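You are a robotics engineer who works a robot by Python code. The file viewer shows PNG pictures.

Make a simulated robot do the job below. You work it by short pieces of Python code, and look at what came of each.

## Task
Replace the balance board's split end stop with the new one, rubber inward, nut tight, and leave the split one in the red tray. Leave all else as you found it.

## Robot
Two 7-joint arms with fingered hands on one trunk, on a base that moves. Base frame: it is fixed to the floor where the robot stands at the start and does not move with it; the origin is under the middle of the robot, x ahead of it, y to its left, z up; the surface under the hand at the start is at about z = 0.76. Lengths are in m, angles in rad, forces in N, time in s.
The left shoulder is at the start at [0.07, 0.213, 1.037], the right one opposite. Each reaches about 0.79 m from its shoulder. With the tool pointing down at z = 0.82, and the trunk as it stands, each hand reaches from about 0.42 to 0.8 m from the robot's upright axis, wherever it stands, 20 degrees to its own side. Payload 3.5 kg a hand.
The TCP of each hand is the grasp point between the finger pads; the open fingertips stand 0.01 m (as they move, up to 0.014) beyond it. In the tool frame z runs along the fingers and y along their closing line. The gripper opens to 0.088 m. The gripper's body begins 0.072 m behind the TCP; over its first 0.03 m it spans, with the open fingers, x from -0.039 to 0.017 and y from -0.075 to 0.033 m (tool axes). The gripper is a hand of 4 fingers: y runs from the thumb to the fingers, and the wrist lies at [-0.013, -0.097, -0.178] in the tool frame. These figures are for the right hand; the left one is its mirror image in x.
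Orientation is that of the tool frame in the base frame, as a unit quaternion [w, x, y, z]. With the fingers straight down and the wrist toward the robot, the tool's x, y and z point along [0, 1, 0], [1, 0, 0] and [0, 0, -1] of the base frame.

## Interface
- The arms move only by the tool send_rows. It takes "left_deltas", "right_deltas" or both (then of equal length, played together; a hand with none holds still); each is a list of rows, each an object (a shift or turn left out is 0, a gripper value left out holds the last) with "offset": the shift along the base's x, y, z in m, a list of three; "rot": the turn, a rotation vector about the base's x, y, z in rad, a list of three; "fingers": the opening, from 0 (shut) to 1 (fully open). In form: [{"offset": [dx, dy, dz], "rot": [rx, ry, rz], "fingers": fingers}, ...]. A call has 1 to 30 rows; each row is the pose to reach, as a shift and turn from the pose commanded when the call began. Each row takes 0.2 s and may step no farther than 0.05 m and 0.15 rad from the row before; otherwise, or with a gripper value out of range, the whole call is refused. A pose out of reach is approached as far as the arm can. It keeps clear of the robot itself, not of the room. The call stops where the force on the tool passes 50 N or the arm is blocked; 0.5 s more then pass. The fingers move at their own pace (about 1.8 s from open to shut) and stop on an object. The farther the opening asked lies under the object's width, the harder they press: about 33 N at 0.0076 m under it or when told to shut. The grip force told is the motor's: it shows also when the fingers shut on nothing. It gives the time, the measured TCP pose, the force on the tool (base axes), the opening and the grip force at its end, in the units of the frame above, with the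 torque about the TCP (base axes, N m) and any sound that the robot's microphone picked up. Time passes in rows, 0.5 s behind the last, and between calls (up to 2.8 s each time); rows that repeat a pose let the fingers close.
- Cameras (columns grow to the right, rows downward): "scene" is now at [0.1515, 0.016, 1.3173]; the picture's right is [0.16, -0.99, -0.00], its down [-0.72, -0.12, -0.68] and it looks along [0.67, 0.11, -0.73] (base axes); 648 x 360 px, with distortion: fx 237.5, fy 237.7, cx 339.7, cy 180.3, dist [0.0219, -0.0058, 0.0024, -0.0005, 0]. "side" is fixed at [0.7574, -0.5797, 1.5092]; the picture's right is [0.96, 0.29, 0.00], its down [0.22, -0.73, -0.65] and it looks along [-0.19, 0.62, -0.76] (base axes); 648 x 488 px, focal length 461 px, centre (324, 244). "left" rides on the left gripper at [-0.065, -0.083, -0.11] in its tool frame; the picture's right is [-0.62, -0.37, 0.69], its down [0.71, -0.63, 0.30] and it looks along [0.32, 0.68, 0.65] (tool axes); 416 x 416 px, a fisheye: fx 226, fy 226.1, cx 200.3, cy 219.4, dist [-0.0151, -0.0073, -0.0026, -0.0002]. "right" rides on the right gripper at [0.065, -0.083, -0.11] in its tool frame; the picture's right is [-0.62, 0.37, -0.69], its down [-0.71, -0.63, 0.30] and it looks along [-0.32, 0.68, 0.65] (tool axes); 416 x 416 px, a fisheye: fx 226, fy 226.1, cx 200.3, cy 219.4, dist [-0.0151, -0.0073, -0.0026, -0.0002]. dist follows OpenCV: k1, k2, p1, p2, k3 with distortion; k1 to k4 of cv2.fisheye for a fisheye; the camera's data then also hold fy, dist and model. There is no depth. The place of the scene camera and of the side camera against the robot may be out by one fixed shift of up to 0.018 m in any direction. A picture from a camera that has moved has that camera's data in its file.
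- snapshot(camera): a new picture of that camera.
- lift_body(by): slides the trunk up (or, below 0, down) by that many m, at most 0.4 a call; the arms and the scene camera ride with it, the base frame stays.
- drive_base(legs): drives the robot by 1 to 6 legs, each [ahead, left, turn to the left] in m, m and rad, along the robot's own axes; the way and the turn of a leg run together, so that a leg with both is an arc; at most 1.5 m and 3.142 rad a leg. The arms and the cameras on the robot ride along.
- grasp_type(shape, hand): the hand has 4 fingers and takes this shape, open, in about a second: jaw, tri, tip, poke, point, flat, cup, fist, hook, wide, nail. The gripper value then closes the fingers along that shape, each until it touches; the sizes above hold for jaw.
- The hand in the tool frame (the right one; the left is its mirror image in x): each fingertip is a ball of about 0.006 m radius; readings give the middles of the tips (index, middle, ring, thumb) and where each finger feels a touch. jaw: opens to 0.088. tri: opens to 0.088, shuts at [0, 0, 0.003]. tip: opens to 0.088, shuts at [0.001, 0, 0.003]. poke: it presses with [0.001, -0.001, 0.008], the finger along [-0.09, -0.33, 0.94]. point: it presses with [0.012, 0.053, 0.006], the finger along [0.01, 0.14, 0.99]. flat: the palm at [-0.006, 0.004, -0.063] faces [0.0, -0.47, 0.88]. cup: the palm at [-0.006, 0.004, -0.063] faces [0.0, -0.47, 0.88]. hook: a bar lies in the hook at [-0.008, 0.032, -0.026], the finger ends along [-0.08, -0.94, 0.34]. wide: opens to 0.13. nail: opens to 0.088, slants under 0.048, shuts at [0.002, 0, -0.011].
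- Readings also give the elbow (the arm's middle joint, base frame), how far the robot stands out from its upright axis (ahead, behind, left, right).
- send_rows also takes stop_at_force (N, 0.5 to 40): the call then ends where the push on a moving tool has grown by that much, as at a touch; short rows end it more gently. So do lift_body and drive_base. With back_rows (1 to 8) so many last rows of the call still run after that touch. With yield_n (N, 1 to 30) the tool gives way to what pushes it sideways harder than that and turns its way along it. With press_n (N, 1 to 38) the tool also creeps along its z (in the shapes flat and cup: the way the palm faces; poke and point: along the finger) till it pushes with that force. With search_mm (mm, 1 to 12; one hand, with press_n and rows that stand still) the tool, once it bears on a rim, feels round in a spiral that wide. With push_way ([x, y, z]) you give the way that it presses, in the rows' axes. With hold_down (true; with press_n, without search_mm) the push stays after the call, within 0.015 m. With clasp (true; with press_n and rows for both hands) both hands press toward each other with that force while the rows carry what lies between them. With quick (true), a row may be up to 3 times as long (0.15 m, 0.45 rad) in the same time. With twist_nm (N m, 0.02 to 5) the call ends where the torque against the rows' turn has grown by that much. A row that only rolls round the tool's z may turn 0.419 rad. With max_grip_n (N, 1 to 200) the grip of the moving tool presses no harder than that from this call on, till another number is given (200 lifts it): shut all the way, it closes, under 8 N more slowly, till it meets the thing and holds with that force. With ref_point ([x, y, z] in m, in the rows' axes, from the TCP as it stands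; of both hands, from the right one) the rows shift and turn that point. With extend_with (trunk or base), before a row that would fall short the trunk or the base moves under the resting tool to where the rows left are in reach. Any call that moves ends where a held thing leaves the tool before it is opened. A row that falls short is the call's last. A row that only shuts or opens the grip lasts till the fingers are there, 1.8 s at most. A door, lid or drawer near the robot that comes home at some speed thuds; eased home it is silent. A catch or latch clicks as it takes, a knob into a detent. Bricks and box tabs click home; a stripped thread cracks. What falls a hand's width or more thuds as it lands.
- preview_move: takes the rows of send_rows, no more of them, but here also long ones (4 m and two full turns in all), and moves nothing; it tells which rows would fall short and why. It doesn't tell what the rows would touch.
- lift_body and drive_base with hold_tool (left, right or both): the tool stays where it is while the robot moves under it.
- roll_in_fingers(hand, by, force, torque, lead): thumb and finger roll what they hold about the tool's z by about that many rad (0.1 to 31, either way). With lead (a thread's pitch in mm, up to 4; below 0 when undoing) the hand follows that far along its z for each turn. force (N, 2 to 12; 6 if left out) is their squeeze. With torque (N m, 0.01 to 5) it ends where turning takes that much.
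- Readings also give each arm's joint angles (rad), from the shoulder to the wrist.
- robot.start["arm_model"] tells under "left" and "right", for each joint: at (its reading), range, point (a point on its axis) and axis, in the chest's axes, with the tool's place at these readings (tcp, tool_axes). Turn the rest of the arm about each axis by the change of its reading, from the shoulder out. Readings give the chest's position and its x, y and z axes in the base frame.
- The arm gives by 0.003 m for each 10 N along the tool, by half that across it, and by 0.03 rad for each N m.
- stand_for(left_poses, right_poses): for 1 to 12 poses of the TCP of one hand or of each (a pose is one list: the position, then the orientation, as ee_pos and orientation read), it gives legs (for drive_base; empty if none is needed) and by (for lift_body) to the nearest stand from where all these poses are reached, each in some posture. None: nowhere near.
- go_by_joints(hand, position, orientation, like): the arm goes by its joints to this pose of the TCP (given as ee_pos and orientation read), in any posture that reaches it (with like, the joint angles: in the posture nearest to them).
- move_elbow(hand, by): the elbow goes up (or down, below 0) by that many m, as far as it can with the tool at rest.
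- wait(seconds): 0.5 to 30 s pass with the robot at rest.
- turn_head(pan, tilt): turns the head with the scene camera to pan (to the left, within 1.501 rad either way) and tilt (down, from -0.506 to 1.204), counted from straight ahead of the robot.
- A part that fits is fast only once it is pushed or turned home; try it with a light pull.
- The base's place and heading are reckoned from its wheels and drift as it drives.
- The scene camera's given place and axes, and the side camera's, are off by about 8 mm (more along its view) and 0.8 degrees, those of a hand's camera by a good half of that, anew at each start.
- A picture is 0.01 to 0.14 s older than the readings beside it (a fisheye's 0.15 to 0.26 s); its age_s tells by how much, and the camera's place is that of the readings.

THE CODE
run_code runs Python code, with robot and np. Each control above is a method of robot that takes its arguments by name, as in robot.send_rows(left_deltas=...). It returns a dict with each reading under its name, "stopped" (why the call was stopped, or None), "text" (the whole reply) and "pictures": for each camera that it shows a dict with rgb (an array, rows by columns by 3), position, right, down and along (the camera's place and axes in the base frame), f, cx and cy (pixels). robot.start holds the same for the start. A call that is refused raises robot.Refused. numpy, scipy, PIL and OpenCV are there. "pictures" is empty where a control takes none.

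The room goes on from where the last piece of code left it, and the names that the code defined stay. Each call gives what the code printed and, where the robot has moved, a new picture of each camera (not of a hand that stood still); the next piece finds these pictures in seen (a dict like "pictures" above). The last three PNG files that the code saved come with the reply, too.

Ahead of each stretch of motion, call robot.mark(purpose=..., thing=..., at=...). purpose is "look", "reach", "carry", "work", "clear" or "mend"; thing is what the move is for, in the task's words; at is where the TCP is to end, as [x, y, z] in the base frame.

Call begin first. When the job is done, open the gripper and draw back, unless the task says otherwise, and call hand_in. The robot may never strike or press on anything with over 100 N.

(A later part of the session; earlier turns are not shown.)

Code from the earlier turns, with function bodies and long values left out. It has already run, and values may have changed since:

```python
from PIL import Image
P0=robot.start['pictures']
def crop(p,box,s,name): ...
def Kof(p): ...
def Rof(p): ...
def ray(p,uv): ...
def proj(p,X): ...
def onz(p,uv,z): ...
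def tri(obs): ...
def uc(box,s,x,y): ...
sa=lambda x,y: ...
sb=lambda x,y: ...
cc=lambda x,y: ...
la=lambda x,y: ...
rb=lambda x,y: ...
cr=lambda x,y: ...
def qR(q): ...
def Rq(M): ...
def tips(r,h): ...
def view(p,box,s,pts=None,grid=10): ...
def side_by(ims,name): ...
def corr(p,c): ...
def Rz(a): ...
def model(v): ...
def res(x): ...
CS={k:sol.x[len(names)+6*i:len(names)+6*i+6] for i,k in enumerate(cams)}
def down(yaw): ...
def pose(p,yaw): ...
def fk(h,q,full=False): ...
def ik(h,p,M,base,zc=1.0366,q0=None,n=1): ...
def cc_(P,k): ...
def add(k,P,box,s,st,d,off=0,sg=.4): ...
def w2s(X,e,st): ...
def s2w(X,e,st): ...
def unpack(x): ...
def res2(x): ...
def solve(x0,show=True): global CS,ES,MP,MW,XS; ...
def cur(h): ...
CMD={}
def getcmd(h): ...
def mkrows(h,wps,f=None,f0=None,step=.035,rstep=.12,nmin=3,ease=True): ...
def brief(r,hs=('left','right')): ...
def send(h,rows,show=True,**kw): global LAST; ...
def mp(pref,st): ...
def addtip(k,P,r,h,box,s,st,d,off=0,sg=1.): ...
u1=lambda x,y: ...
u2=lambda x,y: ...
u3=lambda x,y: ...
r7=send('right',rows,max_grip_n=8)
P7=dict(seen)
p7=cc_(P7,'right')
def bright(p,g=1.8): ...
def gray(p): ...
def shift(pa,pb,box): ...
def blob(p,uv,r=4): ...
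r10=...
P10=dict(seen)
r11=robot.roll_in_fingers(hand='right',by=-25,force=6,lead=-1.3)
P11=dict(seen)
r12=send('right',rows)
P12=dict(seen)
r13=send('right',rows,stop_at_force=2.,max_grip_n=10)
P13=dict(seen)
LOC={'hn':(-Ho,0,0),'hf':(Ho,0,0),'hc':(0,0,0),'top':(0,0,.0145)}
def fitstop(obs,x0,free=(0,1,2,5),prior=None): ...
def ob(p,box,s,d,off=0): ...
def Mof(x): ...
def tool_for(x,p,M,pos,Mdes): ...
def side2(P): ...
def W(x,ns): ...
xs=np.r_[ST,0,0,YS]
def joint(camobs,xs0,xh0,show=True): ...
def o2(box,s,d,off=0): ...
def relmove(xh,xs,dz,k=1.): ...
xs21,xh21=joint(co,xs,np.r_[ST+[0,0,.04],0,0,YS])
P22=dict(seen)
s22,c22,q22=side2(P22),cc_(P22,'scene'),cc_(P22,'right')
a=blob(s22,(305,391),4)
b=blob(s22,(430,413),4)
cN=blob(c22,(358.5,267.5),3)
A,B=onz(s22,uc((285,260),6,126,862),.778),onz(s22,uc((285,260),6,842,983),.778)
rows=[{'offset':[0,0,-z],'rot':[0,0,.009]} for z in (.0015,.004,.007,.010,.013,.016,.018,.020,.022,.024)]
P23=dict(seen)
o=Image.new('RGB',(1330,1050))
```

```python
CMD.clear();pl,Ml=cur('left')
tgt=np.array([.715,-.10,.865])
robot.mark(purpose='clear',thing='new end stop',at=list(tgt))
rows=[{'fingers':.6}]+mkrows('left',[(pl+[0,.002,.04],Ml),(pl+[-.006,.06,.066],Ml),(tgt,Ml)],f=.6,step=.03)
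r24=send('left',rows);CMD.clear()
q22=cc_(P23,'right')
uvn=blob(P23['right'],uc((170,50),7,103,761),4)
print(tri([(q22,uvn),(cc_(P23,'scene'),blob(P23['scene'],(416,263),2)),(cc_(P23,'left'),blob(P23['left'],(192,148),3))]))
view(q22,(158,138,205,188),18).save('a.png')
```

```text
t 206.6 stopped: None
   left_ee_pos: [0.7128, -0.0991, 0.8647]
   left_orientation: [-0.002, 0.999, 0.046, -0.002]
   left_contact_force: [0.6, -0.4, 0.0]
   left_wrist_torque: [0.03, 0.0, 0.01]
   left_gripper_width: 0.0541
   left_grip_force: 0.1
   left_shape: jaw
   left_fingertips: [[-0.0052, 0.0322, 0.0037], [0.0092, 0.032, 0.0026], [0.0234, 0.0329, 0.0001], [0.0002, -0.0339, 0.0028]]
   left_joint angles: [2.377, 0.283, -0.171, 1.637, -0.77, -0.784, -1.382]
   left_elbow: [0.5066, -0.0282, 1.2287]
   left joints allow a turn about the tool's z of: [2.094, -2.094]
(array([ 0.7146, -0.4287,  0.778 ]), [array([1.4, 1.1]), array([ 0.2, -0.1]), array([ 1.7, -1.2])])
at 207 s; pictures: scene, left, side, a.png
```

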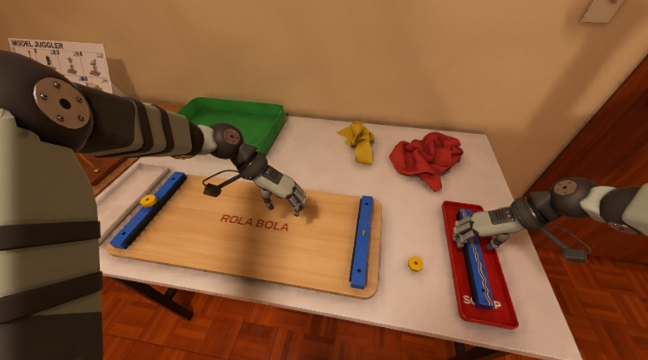

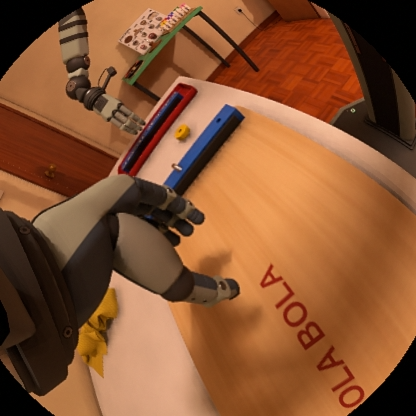

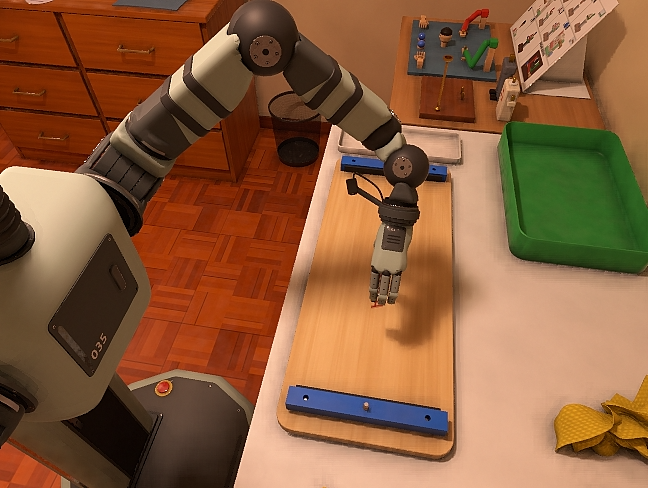

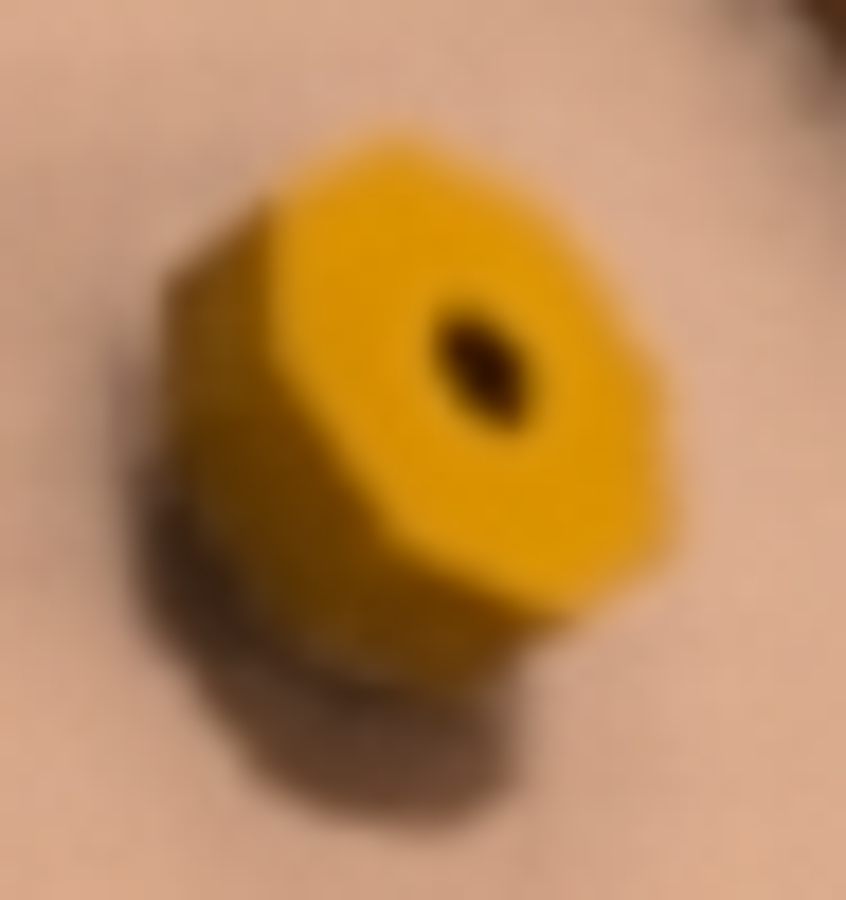

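```python
P24=dict(seen)
cN=onz(q22,uc((158,138),18,483,370),.778);print(cN)
an=[]
for q in [(272,200),(272,360),(397,545),(555,620),(682,550),(662,385),(402,128)]:
    d=onz(q22,uc((158,138),18,*q),.778)-cN;an.append(np.arctan2(d[1],d[0]))
a0=np.angle(np.mean(np.exp(8j*np.array(an))))/8;print('vertex',a0,'flats',[round(a0+np.pi/8+k*np.pi/4,3) for k in range(0,4)])
fl=[a0+np.pi/8+k*np.pi/4 for k in range(0,5)];YG=min(fl,key=lambda a:abs(a-1.8));print(YG)
NP=np.array([.7135,-.430,.7755])
robot.mark(purpose='reach',thing='nut',at=list(NP))
r=robot.grasp_type(shape='tip',hand='right');LAST=r;CMD.clear()
rows=mkrows('right',[(NP+[.012,-.025,.045],down(YG)),(NP+[0,0,.026],down(YG))],f=.62,f0=.9,step=.022)
r25=send('right',rows);CMD.clear()
```

```text
[ 0.7127 -0.4299  0.778 ]
vertex 0.38185693349673094 flats [np.float64(0.775), np.float64(1.56), np.float64(2.345), np.float64(3.131)]
1.5599541785929034
t 209.8 stopped: None
   right_ee_pos: [0.7124, -0.4297, 0.8022]
   right_orientation: [0.0, 0.003, 1.0, 0.0]
   right_contact_force: [0.3, -0.4, -0.8]
   right_wrist_torque: [-0.02, -0.01, 0.0]
   right_gripper_width: 0.0566
   right_grip_force: 0.1
   right_shape: tip
   right_fingertips: [[-0.0004, 0.033, 0.0039], [-0.0078, -0.0031, -0.0394], [-0.0204, -0.0061, -0.0464], [-0.0001, -0.0344, 0.0034]]
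   right_joint angles: [2.339, 0.314, 0.106, 1.969, -0.375, -0.349, -1.457]
   right_elbow: [0.5897, -0.6243, 1.2244]
   right joints allow a turn about the tool's z of: [1.745, -1.92]
at 210 s; pictures: scene, right, side
```

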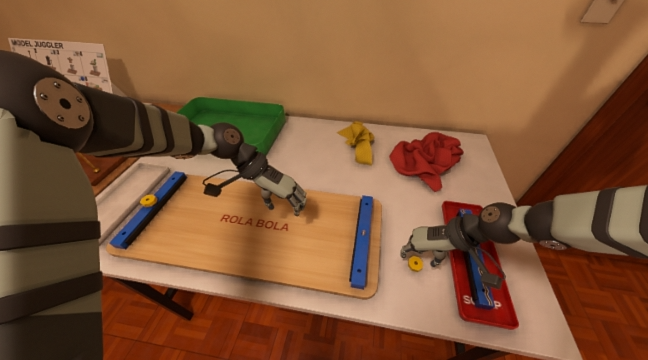

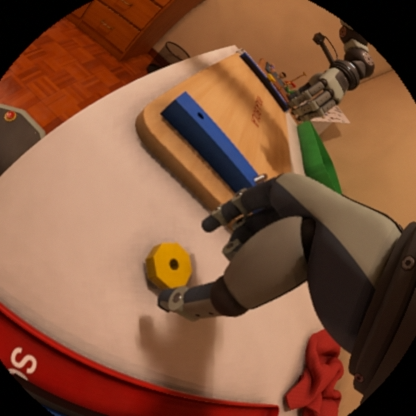

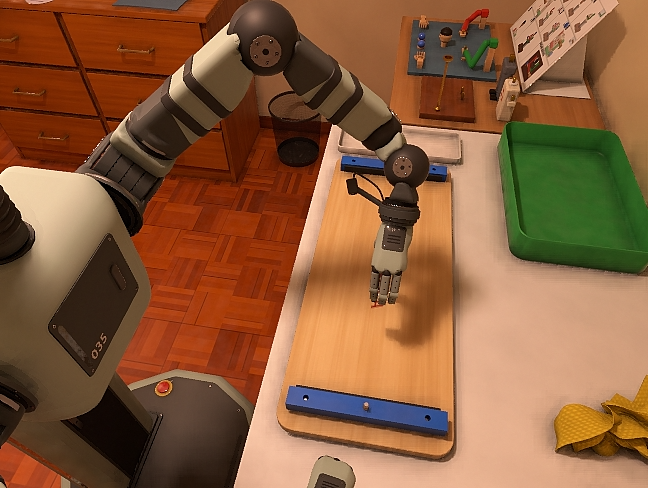

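```python
P25=dict(seen);q25=cc_(P25,'right')
uv=blob(P25['right'],(174,264),7);print(uv,[onz(q25,uv,z) for z in (.776,.778,.78)])
print(tri([(q25,uv),(cc_(P25,'scene'),blob(P25['scene'],(416,263),2))]))
view(q25,(135,205,245,325),8,tips(r25,'right')).save('a.png')
def intool(p,r,uv,zt,h='right'):
    pt,Mt=np.array(r[h+'_ee_pos']),qR(r[h+'_orientation'])
    o=Mt.T@(p['position']-pt);d=Mt.T@ray(p,uv);return o+d*(zt-o[2])/d[2]
for PP,rr_,uv0 in [(P7,r7,(199,257)),(P10,r10,(197,255)),(P11,r11,(196,255)),(P12,r12,(197,254)),(P13,r13,(195,256))]:
    u_=blob(PP['right'],uv0,8);print(u_,intool(cc_(PP,'right'),rr_,u_,-.002))
```

```text
[173.4847 263.8351] [array([ 0.7114, -0.4289,  0.776 ]), array([ 0.7104, -0.4302,  0.778 ]), array([ 0.7094, -0.4315,  0.78  ])]
(array([ 0.7131, -0.4287,  0.7766]), [array([2.2, 1.2]), array([-0.1,  0.8])])
[198.1407 258.204 ] [ 0.0009 -0.0016 -0.002 ]
[196.6547 255.0035] [ 0.0032  0.0004 -0.002 ]
[195.9247 255.7191] [ 0.0016 -0.0013 -0.002 ]
[197.4575 253.5695] [ 0.0033  0.0015 -0.002 ]
[194.9067 255.8404] [ 0.0047 -0.0021 -0.002 ]
at 210 s; pictures: a.png
```

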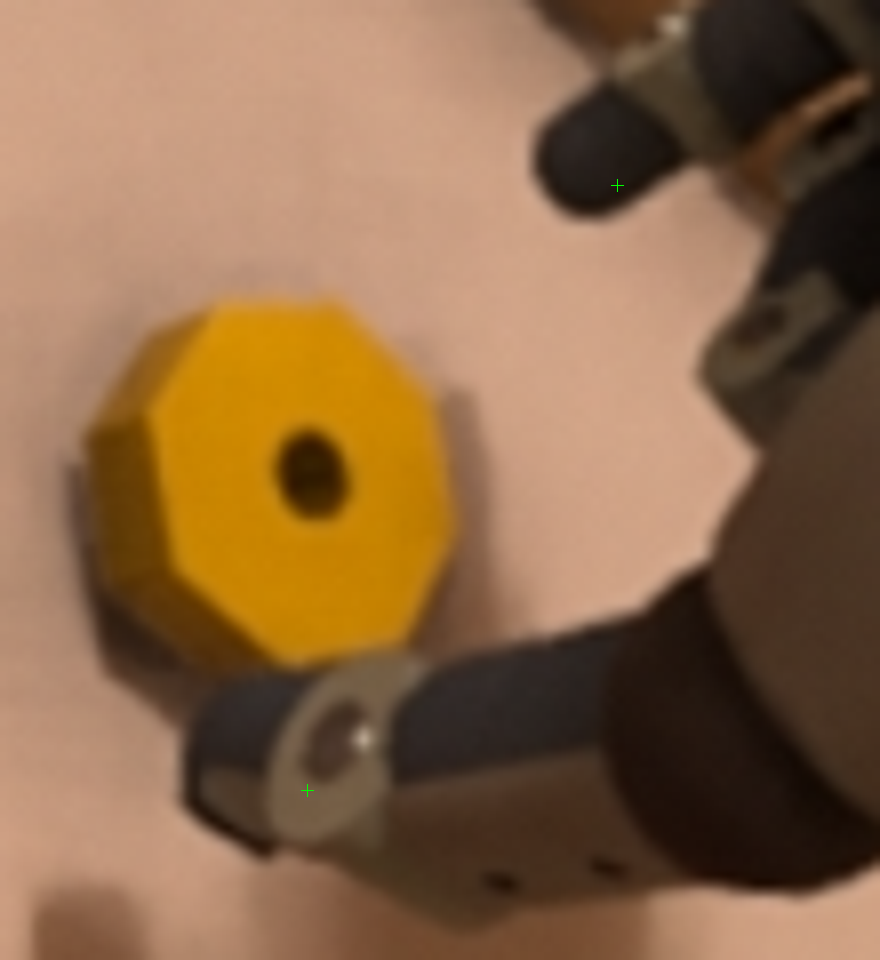

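```python
CMD.clear()
NP=np.array([.7128,-.4297,.7755])
robot.mark(purpose='reach',thing='nut',at=list(NP))
rows=mkrows('right',[(NP,down(YG))],step=.010)
rows.append(dict(rows[-1],fingers=0.))
r26=send('right',rows,max_grip_n=12);CMD.clear()
```

```text
t 212.8 stopped: None
   right_ee_pos: [0.7162, -0.4303, 0.7743]
   right_orientation: [-0.002, 0.009, 1.0, 0.0]
   right_contact_force: [-0.1, -1.2, -0.1]
   right_wrist_torque: [-0.02, -0.02, 0.0]
   right_gripper_width: 0.0255
   right_grip_force: 11.8
   right_shape: tip
   right_fingertips: [[0.0001, 0.0173, 0.0038], [-0.0063, -0.0033, -0.0444], [-0.0207, -0.0055, -0.0498], [0.0008, -0.0237, 0.0028]]
   right_touch: [[-0.0001, 0.0145, 0.0034], -, -, [-0.0005, -0.019, 0.0034]]
   right_joint angles: [2.257, 0.311, 0.106, 1.941, -0.386, -0.305, -1.484]
   right_elbow: [0.6062, -0.619, 1.2026]
   right joints allow a turn about the tool's z of: [2.094, -1.92]
at 213 s; pictures: scene, right, side
```

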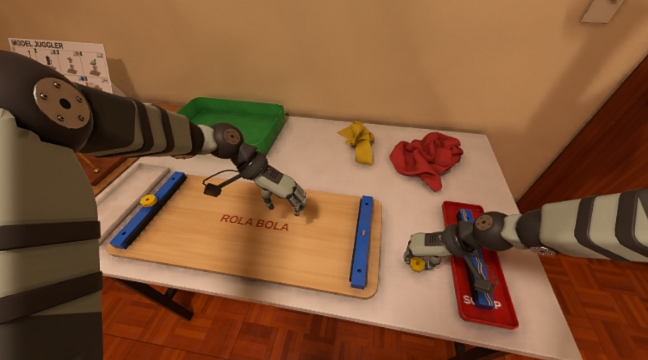

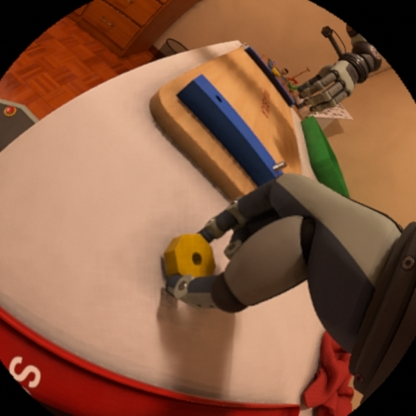

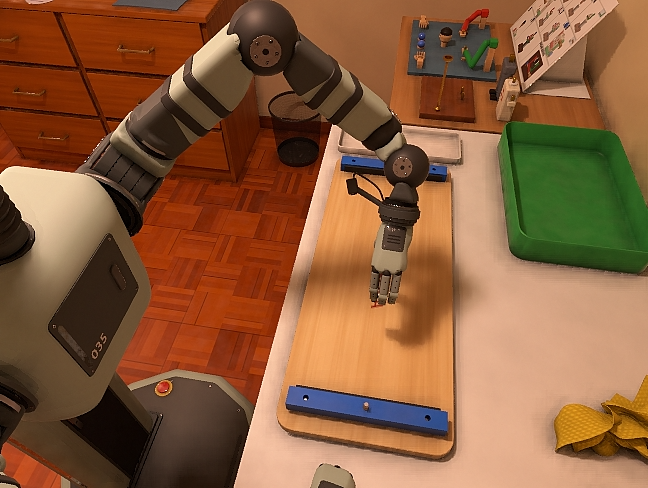

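```python
P26=dict(seen);CMD.clear();p,M=cur('right')
HV=np.array([.7405,-.2925,.8365]);YH=3.05
robot.mark(purpose='carry',thing='nut',at=[.7405,-.2925,.822])
rows=mkrows('right',[(p+[0,.003,.028],down(YG+.12)),(p+[.012,.06,.068],down(YG+.8)),(HV,down(YH))],step=.02,rstep=.11)
print(len(rows),robot.preview_move(right_deltas=rows)['text'])
r27=send('right',rows);CMD.clear()
```

```text
14 every row is in reach
right fingertips at the last pose, as now bent (base frame): [[0.722, -0.292, 0.833], [0.742, -0.287, 0.881], [0.746, -0.273, 0.887], [0.761, -0.295, 0.834]]
t 216.7 stopped: None
   right_ee_pos: [0.7399, -0.2924, 0.837]
   right_orientation: [0.002, -0.675, 0.738, 0.004]
   right_contact_force: [0.8, 0.3, -0.3]
   right_wrist_torque: [0.03, 0.01, -0.01]
   right_gripper_width: 0.0248
   right_grip_force: 11.9
   right_shape: tip
   right_fingertips: [[0.0001, 0.0173, 0.0038], [-0.0074, -0.0019, -0.0489], [-0.0214, -0.003, -0.0546], [-0.0016, -0.0224, 0.0033]]
   right_touch: [[0.0003, 0.0138, 0.0024], -, -, [0.0002, -0.0206, 0.0026]]
   right_joint angles: [1.878, -0.159, 0.447, 0.852, -0.611, -1.6, -1.915]
   right_elbow: [0.6333, -0.4698, 1.1081]
   right joints allow a turn about the tool's z of: [2.967, -1.047]
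at 217 s; pictures: scene, right, side
```

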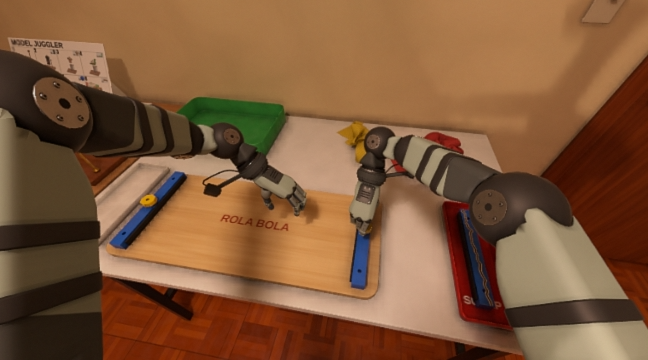

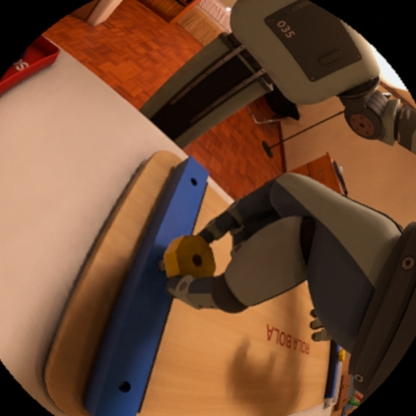

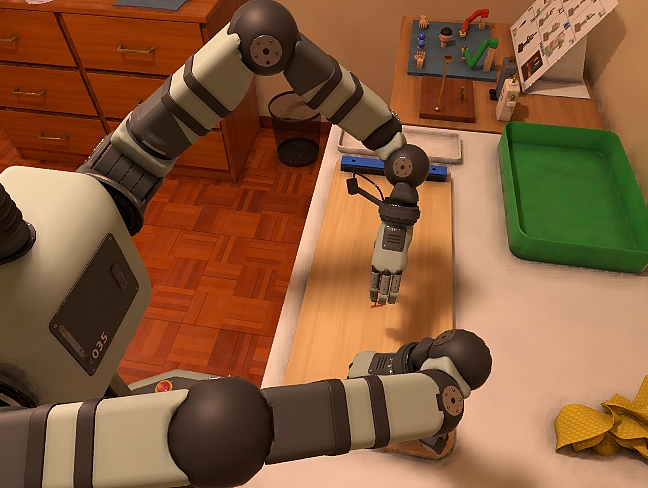

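```python
P27=dict(seen);P27['left']=robot.snapshot(camera='left')['pictures']['left']
q27,l27=cc_(P27,'right'),cc_(P27,'left')
view(bright(q27,1.5),(100,145,240,410),5).save('a.png')
view(bright(q27,1.9),(150,220,230,295),14).save('b.png')
view(bright(l27,1.3),(140,95,255,195),11).save('c.png')
```

```text
at 217 s; pictures: a.png, b.png, c.png
```

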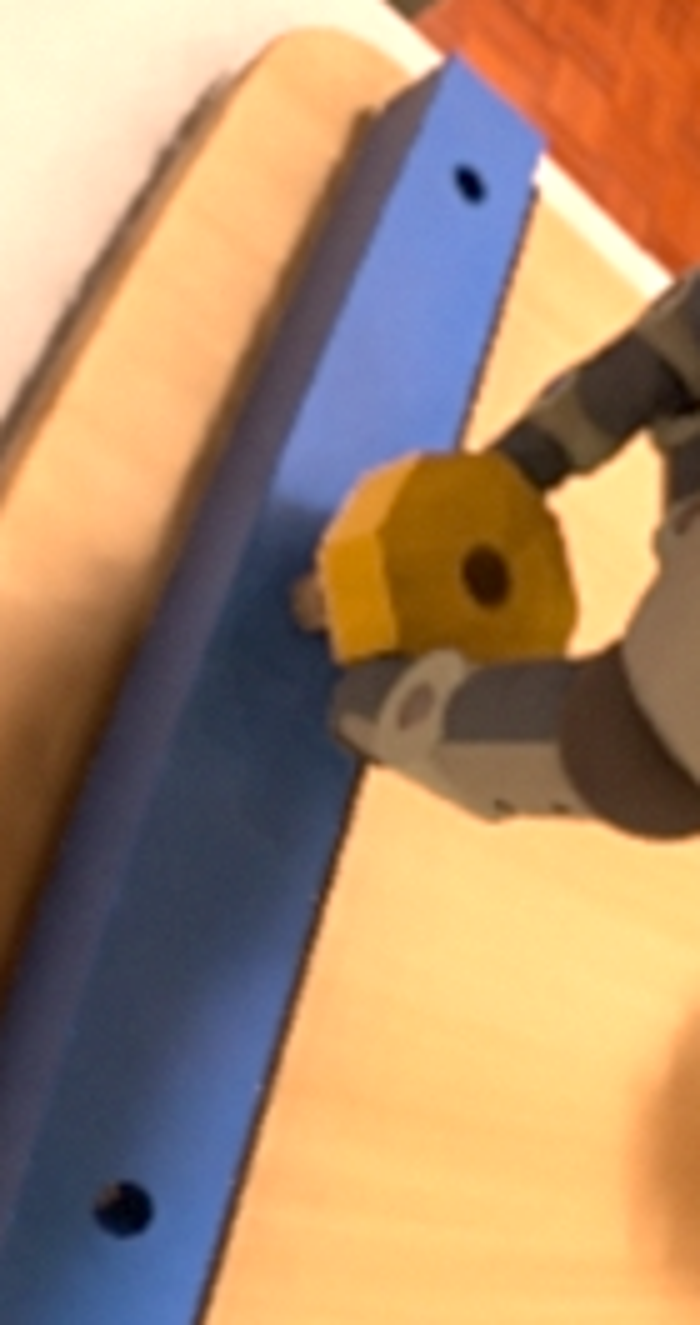

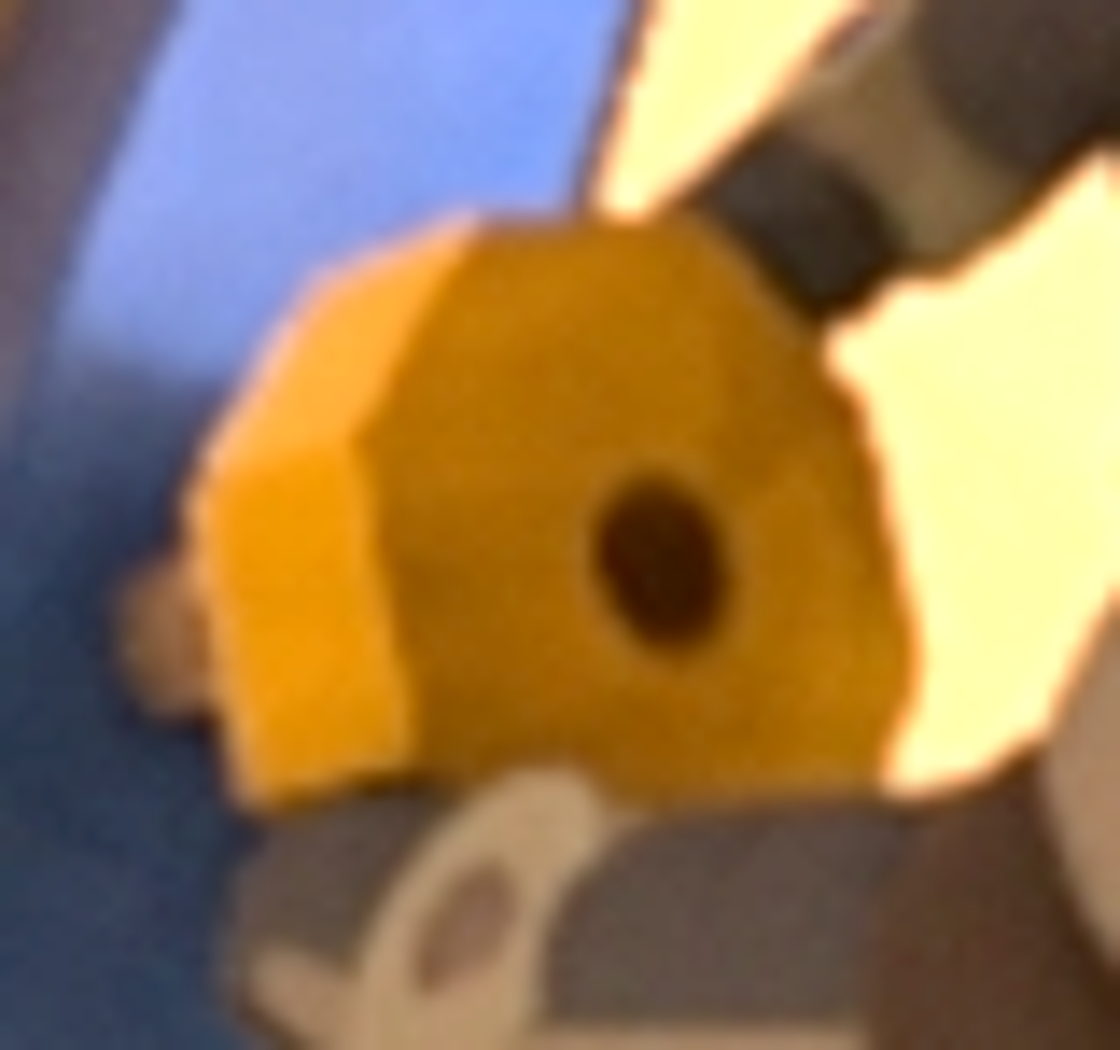

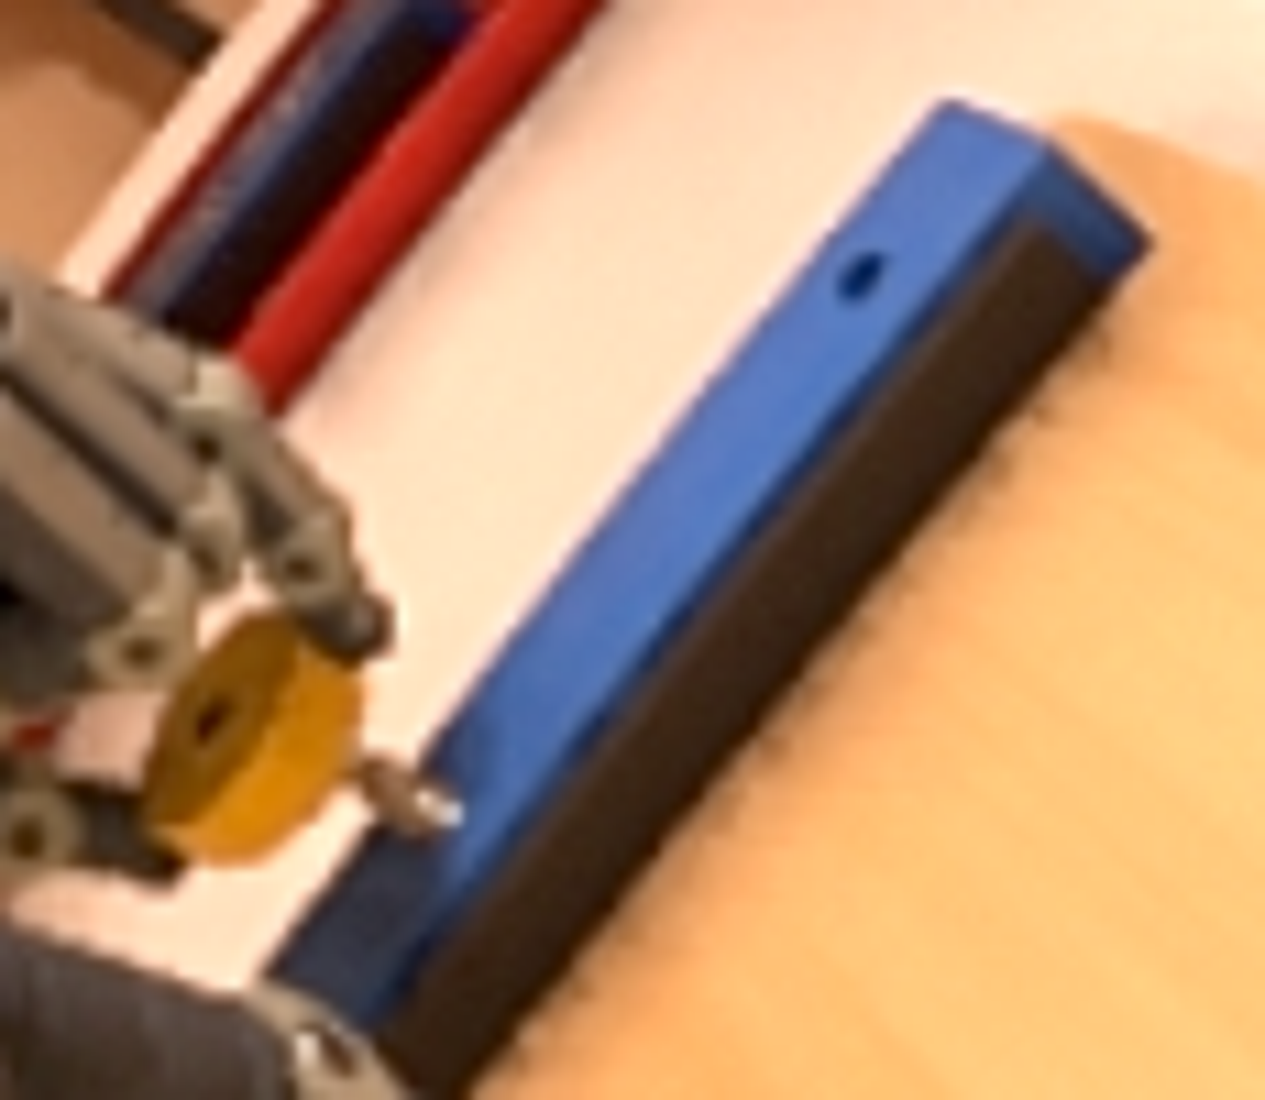

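```python
for k in range(8):
    LOC['v%d'%k]=(.018*np.cos(k*np.pi/4),.018*np.sin(k*np.pi/4),0);LOC['w%d'%k]=(.018*np.cos(k*np.pi/4),.018*np.sin(k*np.pi/4),-.012)
LOC['bot']=(0,0,-.017)
cN=onz(q27,uc((150,220),14,661,561),.839)
vs=[(476,222),(357,445),(411,745),(690,215),(858,400),(918,668)]
for q in vs:
    d=onz(q27,uc((150,220),14,*q),.839)-cN;print(q,np.hypot(*d[:2]),np.arctan2(d[1],d[0]))
```

```text
(476, 222) 0.017616843887634723 -1.9881147743974485
(357, 445) 0.017741076660214183 -1.2166296586779617
(411, 745) 0.017878819740532962 -0.48148580731035917
(690, 215) 0.017472597408844652 -2.8010261601865767
(858, 400) 0.017157764836878423 2.6922794425728607
(918, 668) 0.017514015680848018 1.8894252698816103
at 217 s; pictures: none, as the robot has not moved
```

```python
co=[(q27,.003,o2((100,145),5,dict(hn=(469,184),hf=(124,1208),nrt=(454,50),nlt=(547,140),hc=(311,600))),
   o2((150,220),14,dict(hc=(661,561),v0=(357,445),v1=(411,745),v7=(476,222),v6=(690,215),v5=(858,400),v4=(918,668),w0=(190,495),w1=(252,808),w7=(310,287)))),
(l27,.003,o2((140,95),11,dict(hn=(861,276),nrt=(943,97),nlt=(1047,143),nlb=(1158,243),top=(375,777),hc=(438,814))),o2((140,95),11,dict(hc=(208,722))))]
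xs27,xn27=joint(co,xs,np.r_[cN,0,0,-1.22])
print('bottom - stud',W(xn27,['bot'])[0]-W(xs27,['top'])[0])
# check on the first, seated view
cN7=onz(p7,uc((150,195),8,395,503),.818)
co7=[(p7,.003,o2((0,270),7,dict(hn=(413,472),nrt=(236,832))),o2((150,195),8,dict(hc=(395,503),v0=(221,416),v1=(247,608),v7=(292,299),v6=(410,303),v5=(520,412),w0=(128,460),w1=(155,635),w7=(205,345))))]
d=onz(p7,uc((150,195),8,221,416),.818)-cN7
joint(co7,xs,np.r_[cN7,0,0,np.arctan2(d[1],d[0])]);
ims=[]
for (p,sg,oa,ob_),box,s_ in zip(co,[(150,220,230,295),(145,140,195,185)],[9,14]):
    ims.append(view(bright(p,1.6),box,s_,W(xn27,['hc','bot']+['v%d'%k for k in range(8)]+['w%d'%k for k in range(8)])))
side_by(ims,'a.png')
```

```text
pins [ 0.7402 -0.2949  0.8018  0.      0.      0.1267] held [ 0.7436 -0.2942  0.8393  0.0338 -0.0083 -1.242 ] 
 diff [ 0.0034  0.0006  0.0375 -1.3687] sd [0.0005 0.0005 0.0006 0.0149] tilt sd [0.0235 0.0206] cost 13.073059166144738
bottom - stud [0.004  0.0007 0.0063]
pins [ 0.739  -0.2861  0.8052  0.      0.      0.1547] held [ 0.7393 -0.2903  0.8181  0.0135  0.0295  2.4908] 
 diff [ 0.0002 -0.0042  0.0129  2.3361] sd [0.0012 0.0011 0.0021 0.0181] tilt sd [0.0243 0.0235] cost 3.003896333074324
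at 217 s; pictures: a.png
```

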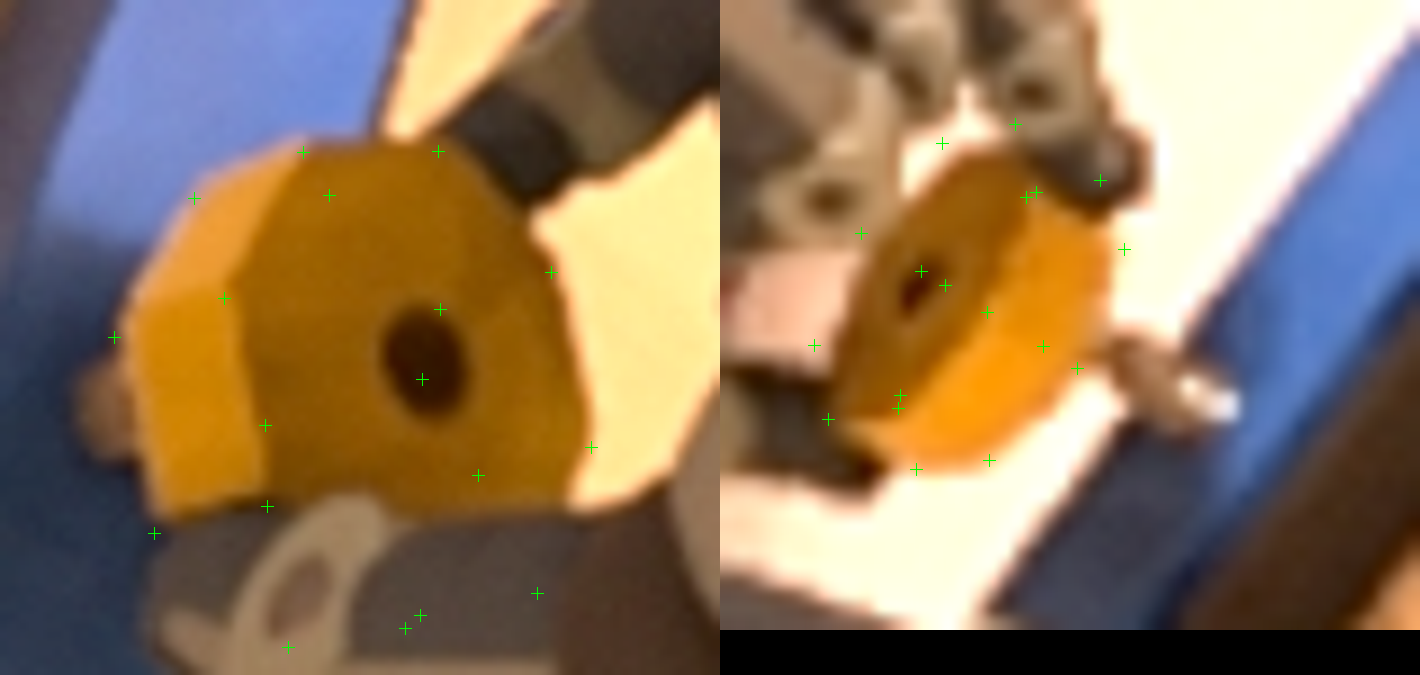

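```python
robot.mark(purpose='carry',thing='nut',at=[.7363,-.293,.822])
off=np.array([-.0036,-.0006,-.0035])
r28=send('right',[{'offset':list(off*k)} for k in (.5,1.)]);CMD.clear()
L28=robot.snapshot(camera='left')['pictures']['left'];R28=robot.snapshot(camera='right')['pictures']['right']
q28,l28=corr(R28,CS['right']),corr(L28,CS['left'])
view(bright(q28,1.5),(100,145,240,410),5).save('a.png')
view(bright(q28,1.9),(150,220,230,295),14).save('b.png')
view(bright(l28,1.3),(140,95,255,195),11).save('c.png')
```

```text
t 217.6 stopped: None
   right_ee_pos: [0.7357, -0.2943, 0.8335]
   right_orientation: [0.002, -0.675, 0.738, 0.004]
   right_contact_force: [0.4, -1.1, -0.4]
   right_wrist_torque: [0.01, 0.0, 0.02]
   right_gripper_width: 0.0248
   right_grip_force: 12.4
   right_shape: tip
   right_fingertips: [[0.0001, 0.0173, 0.0038], [-0.0074, -0.0019, -0.0489], [-0.0214, -0.003, -0.0546], [-0.0016, -0.0224, 0.0033]]
   right_touch: [[0.0002, 0.0143, 0.0029], -, -, [0.0001, -0.0197, 0.0038]]
   right_joint angles: [1.89, -0.161, 0.428, 0.888, -0.628, -1.569, -1.908]
   right_elbow: [0.633, -0.4732, 1.1113]
   right joints allow a turn about the tool's z of: [2.967, -1.047]
at 218 s; pictures: scene, right, side, a.png, b.png, c.png
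```

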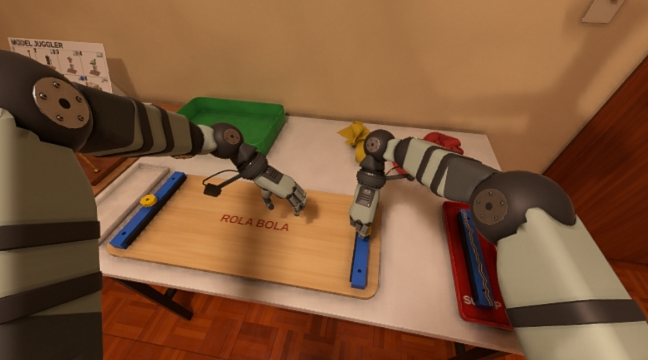

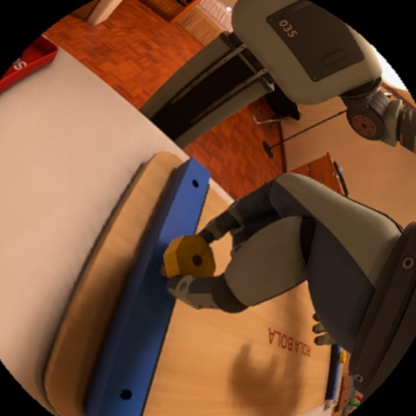

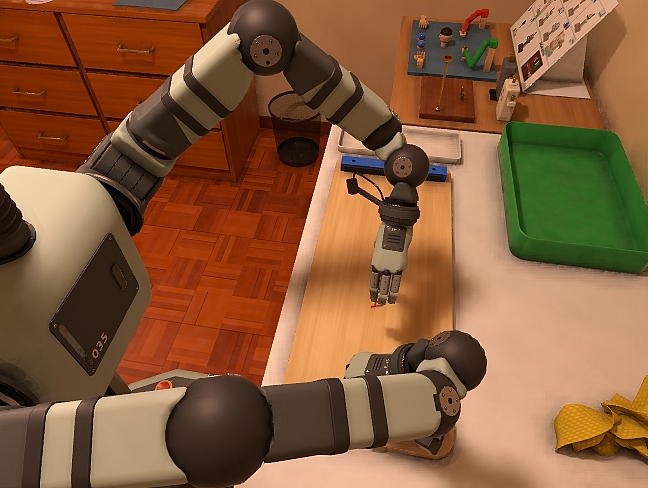

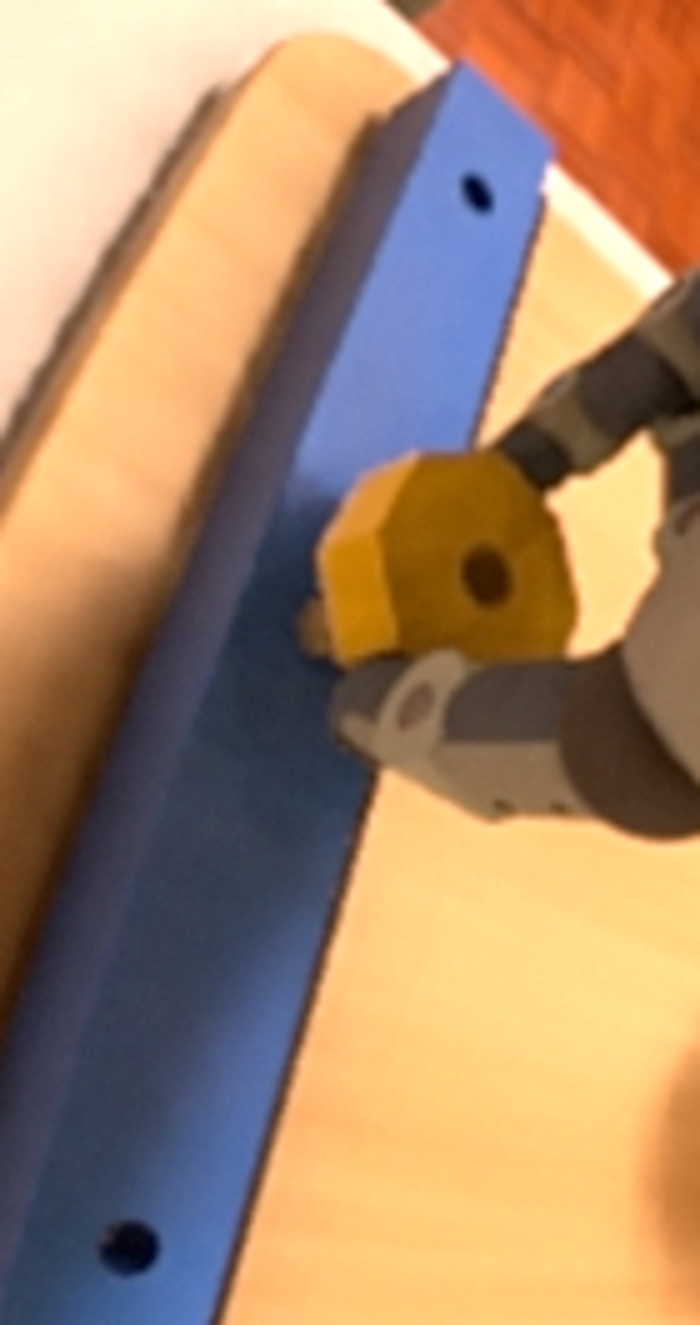

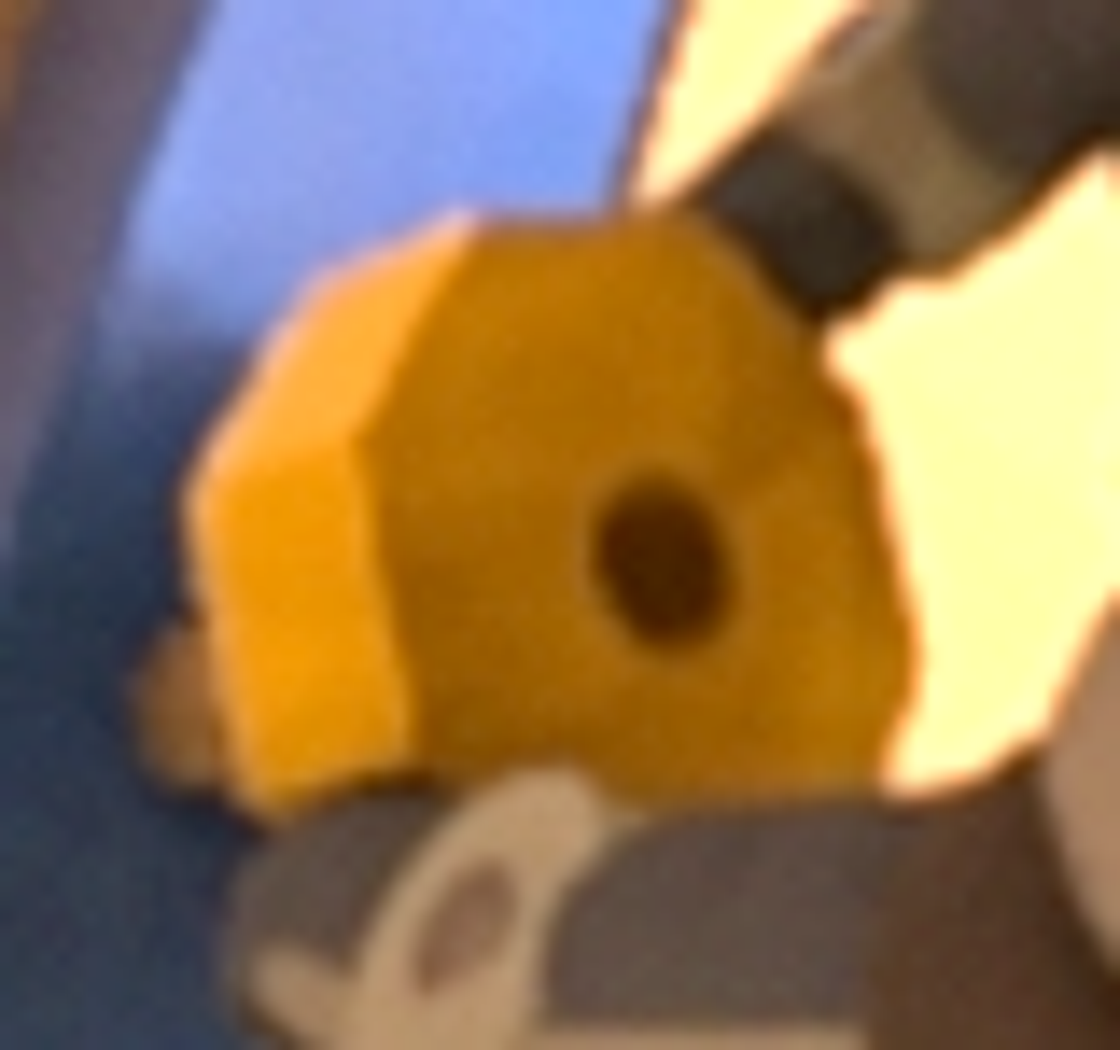

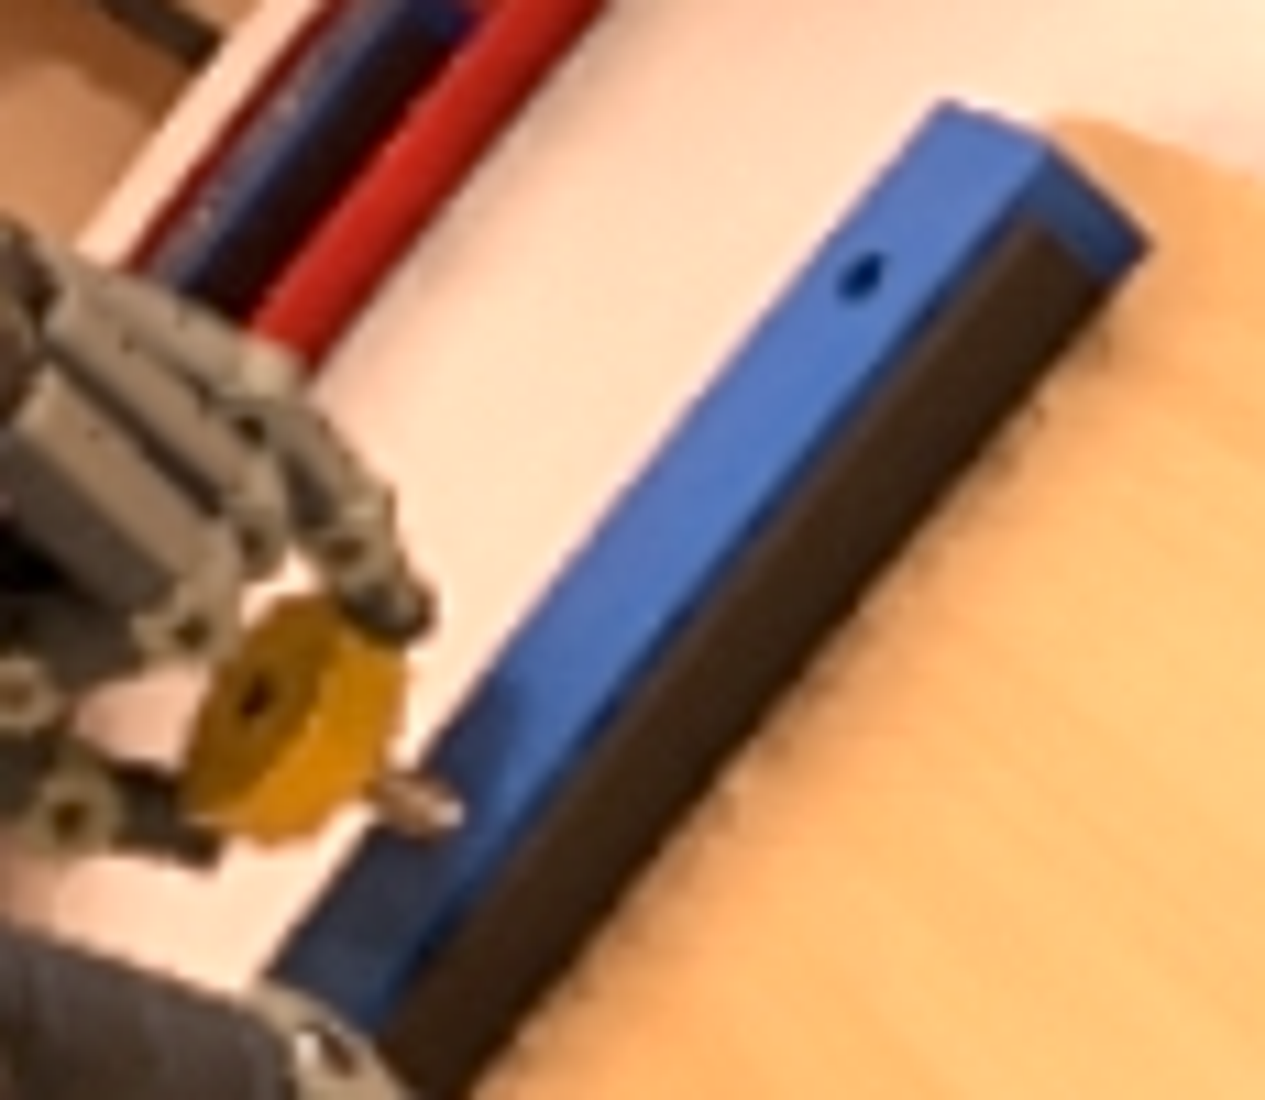

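```python
co=[(q28,.003,o2((100,145),5,dict(hn=(477,193),hf=(129,1247),nrt=(462,58),nlt=(556,151),hc=(317,627))),co[0][3]),
(l28,.003,co[1][2],o2((140,95),11,dict(hc=(256,699))))]
xs28,xn28=joint(co,xs,np.r_[cN,0,0,-1.22])
print('bottom - stud',W(xn28,['bot'])[0]-W(xs28,['top'])[0])
```

```text
pins [ 0.7407 -0.2953  0.8003  0.      0.      0.1262] held [ 0.7389 -0.2954  0.834   0.0339 -0.0064 -1.2418] 
 diff [-0.0018 -0.0002  0.0336 -1.368 ] sd [0.0005 0.0004 0.0005 0.0146] tilt sd [0.0227 0.0202] cost 11.320383641663273
bottom - stud [-0.0012 -0.0001  0.0024]
at 218 s; pictures: none, as the robot has not moved
```

```python
robot.mark(purpose='work',thing='nut',at=[.737,-.294,.822])
rows=[{'offset':[.001,0,-z]} for z in (.001,.003,.005,.007,.009,.011,.013,.015)]
r29=send('right',rows,stop_at_force=3.);CMD.clear()
L29=robot.snapshot(camera='left')['pictures']['left'];R29=robot.snapshot(camera='right')['pictures']['right']
side_by([view(bright(R29,1.9),(150,220,230,295),9),view(bright(L29,1.3),(145,140,195,185),14)],'a.png')
```

```text
t 218.8 stopped: stopped in row 4 (right hand): the force on the tool changed by as much as was asked; the commanded pose now lies on the row's line, as far along as the tool got
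   right_ee_pos: [0.7381, -0.2921, 0.8299]
   right_orientation: [0.001, -0.675, 0.738, 0.004]
   right_contact_force: [0.3, -0.1, 0.7]
   right_wrist_torque: [-0.01, -0.02, -0.02]
   right_gripper_width: 0.0248
   right_grip_force: 12.4
   right_shape: tip
   right_fingertips: [[0.0005, 0.0173, 0.0032], [-0.0074, -0.0019, -0.0489], [-0.0214, -0.003, -0.0546], [-0.0016, -0.0224, 0.0033]]
   right_touch: [[0.0, 0.0137, 0.0032], -, -, [-0.0009, -0.0199, 0.0028]]
   right_joint angles: [1.88, -0.164, 0.428, 0.874, -0.625, -1.573, -1.911]
   right_elbow: [0.631, -0.4695, 1.1081]
   right joints allow a turn about the tool's z of: [2.967, -1.047]
   stopped in row 4 (right hand): the force on the tool changed by as much as was asked; the commanded pose now lies on the row's line, as far along as the tool got
at 219 s; pictures: scene, side, a.png
```

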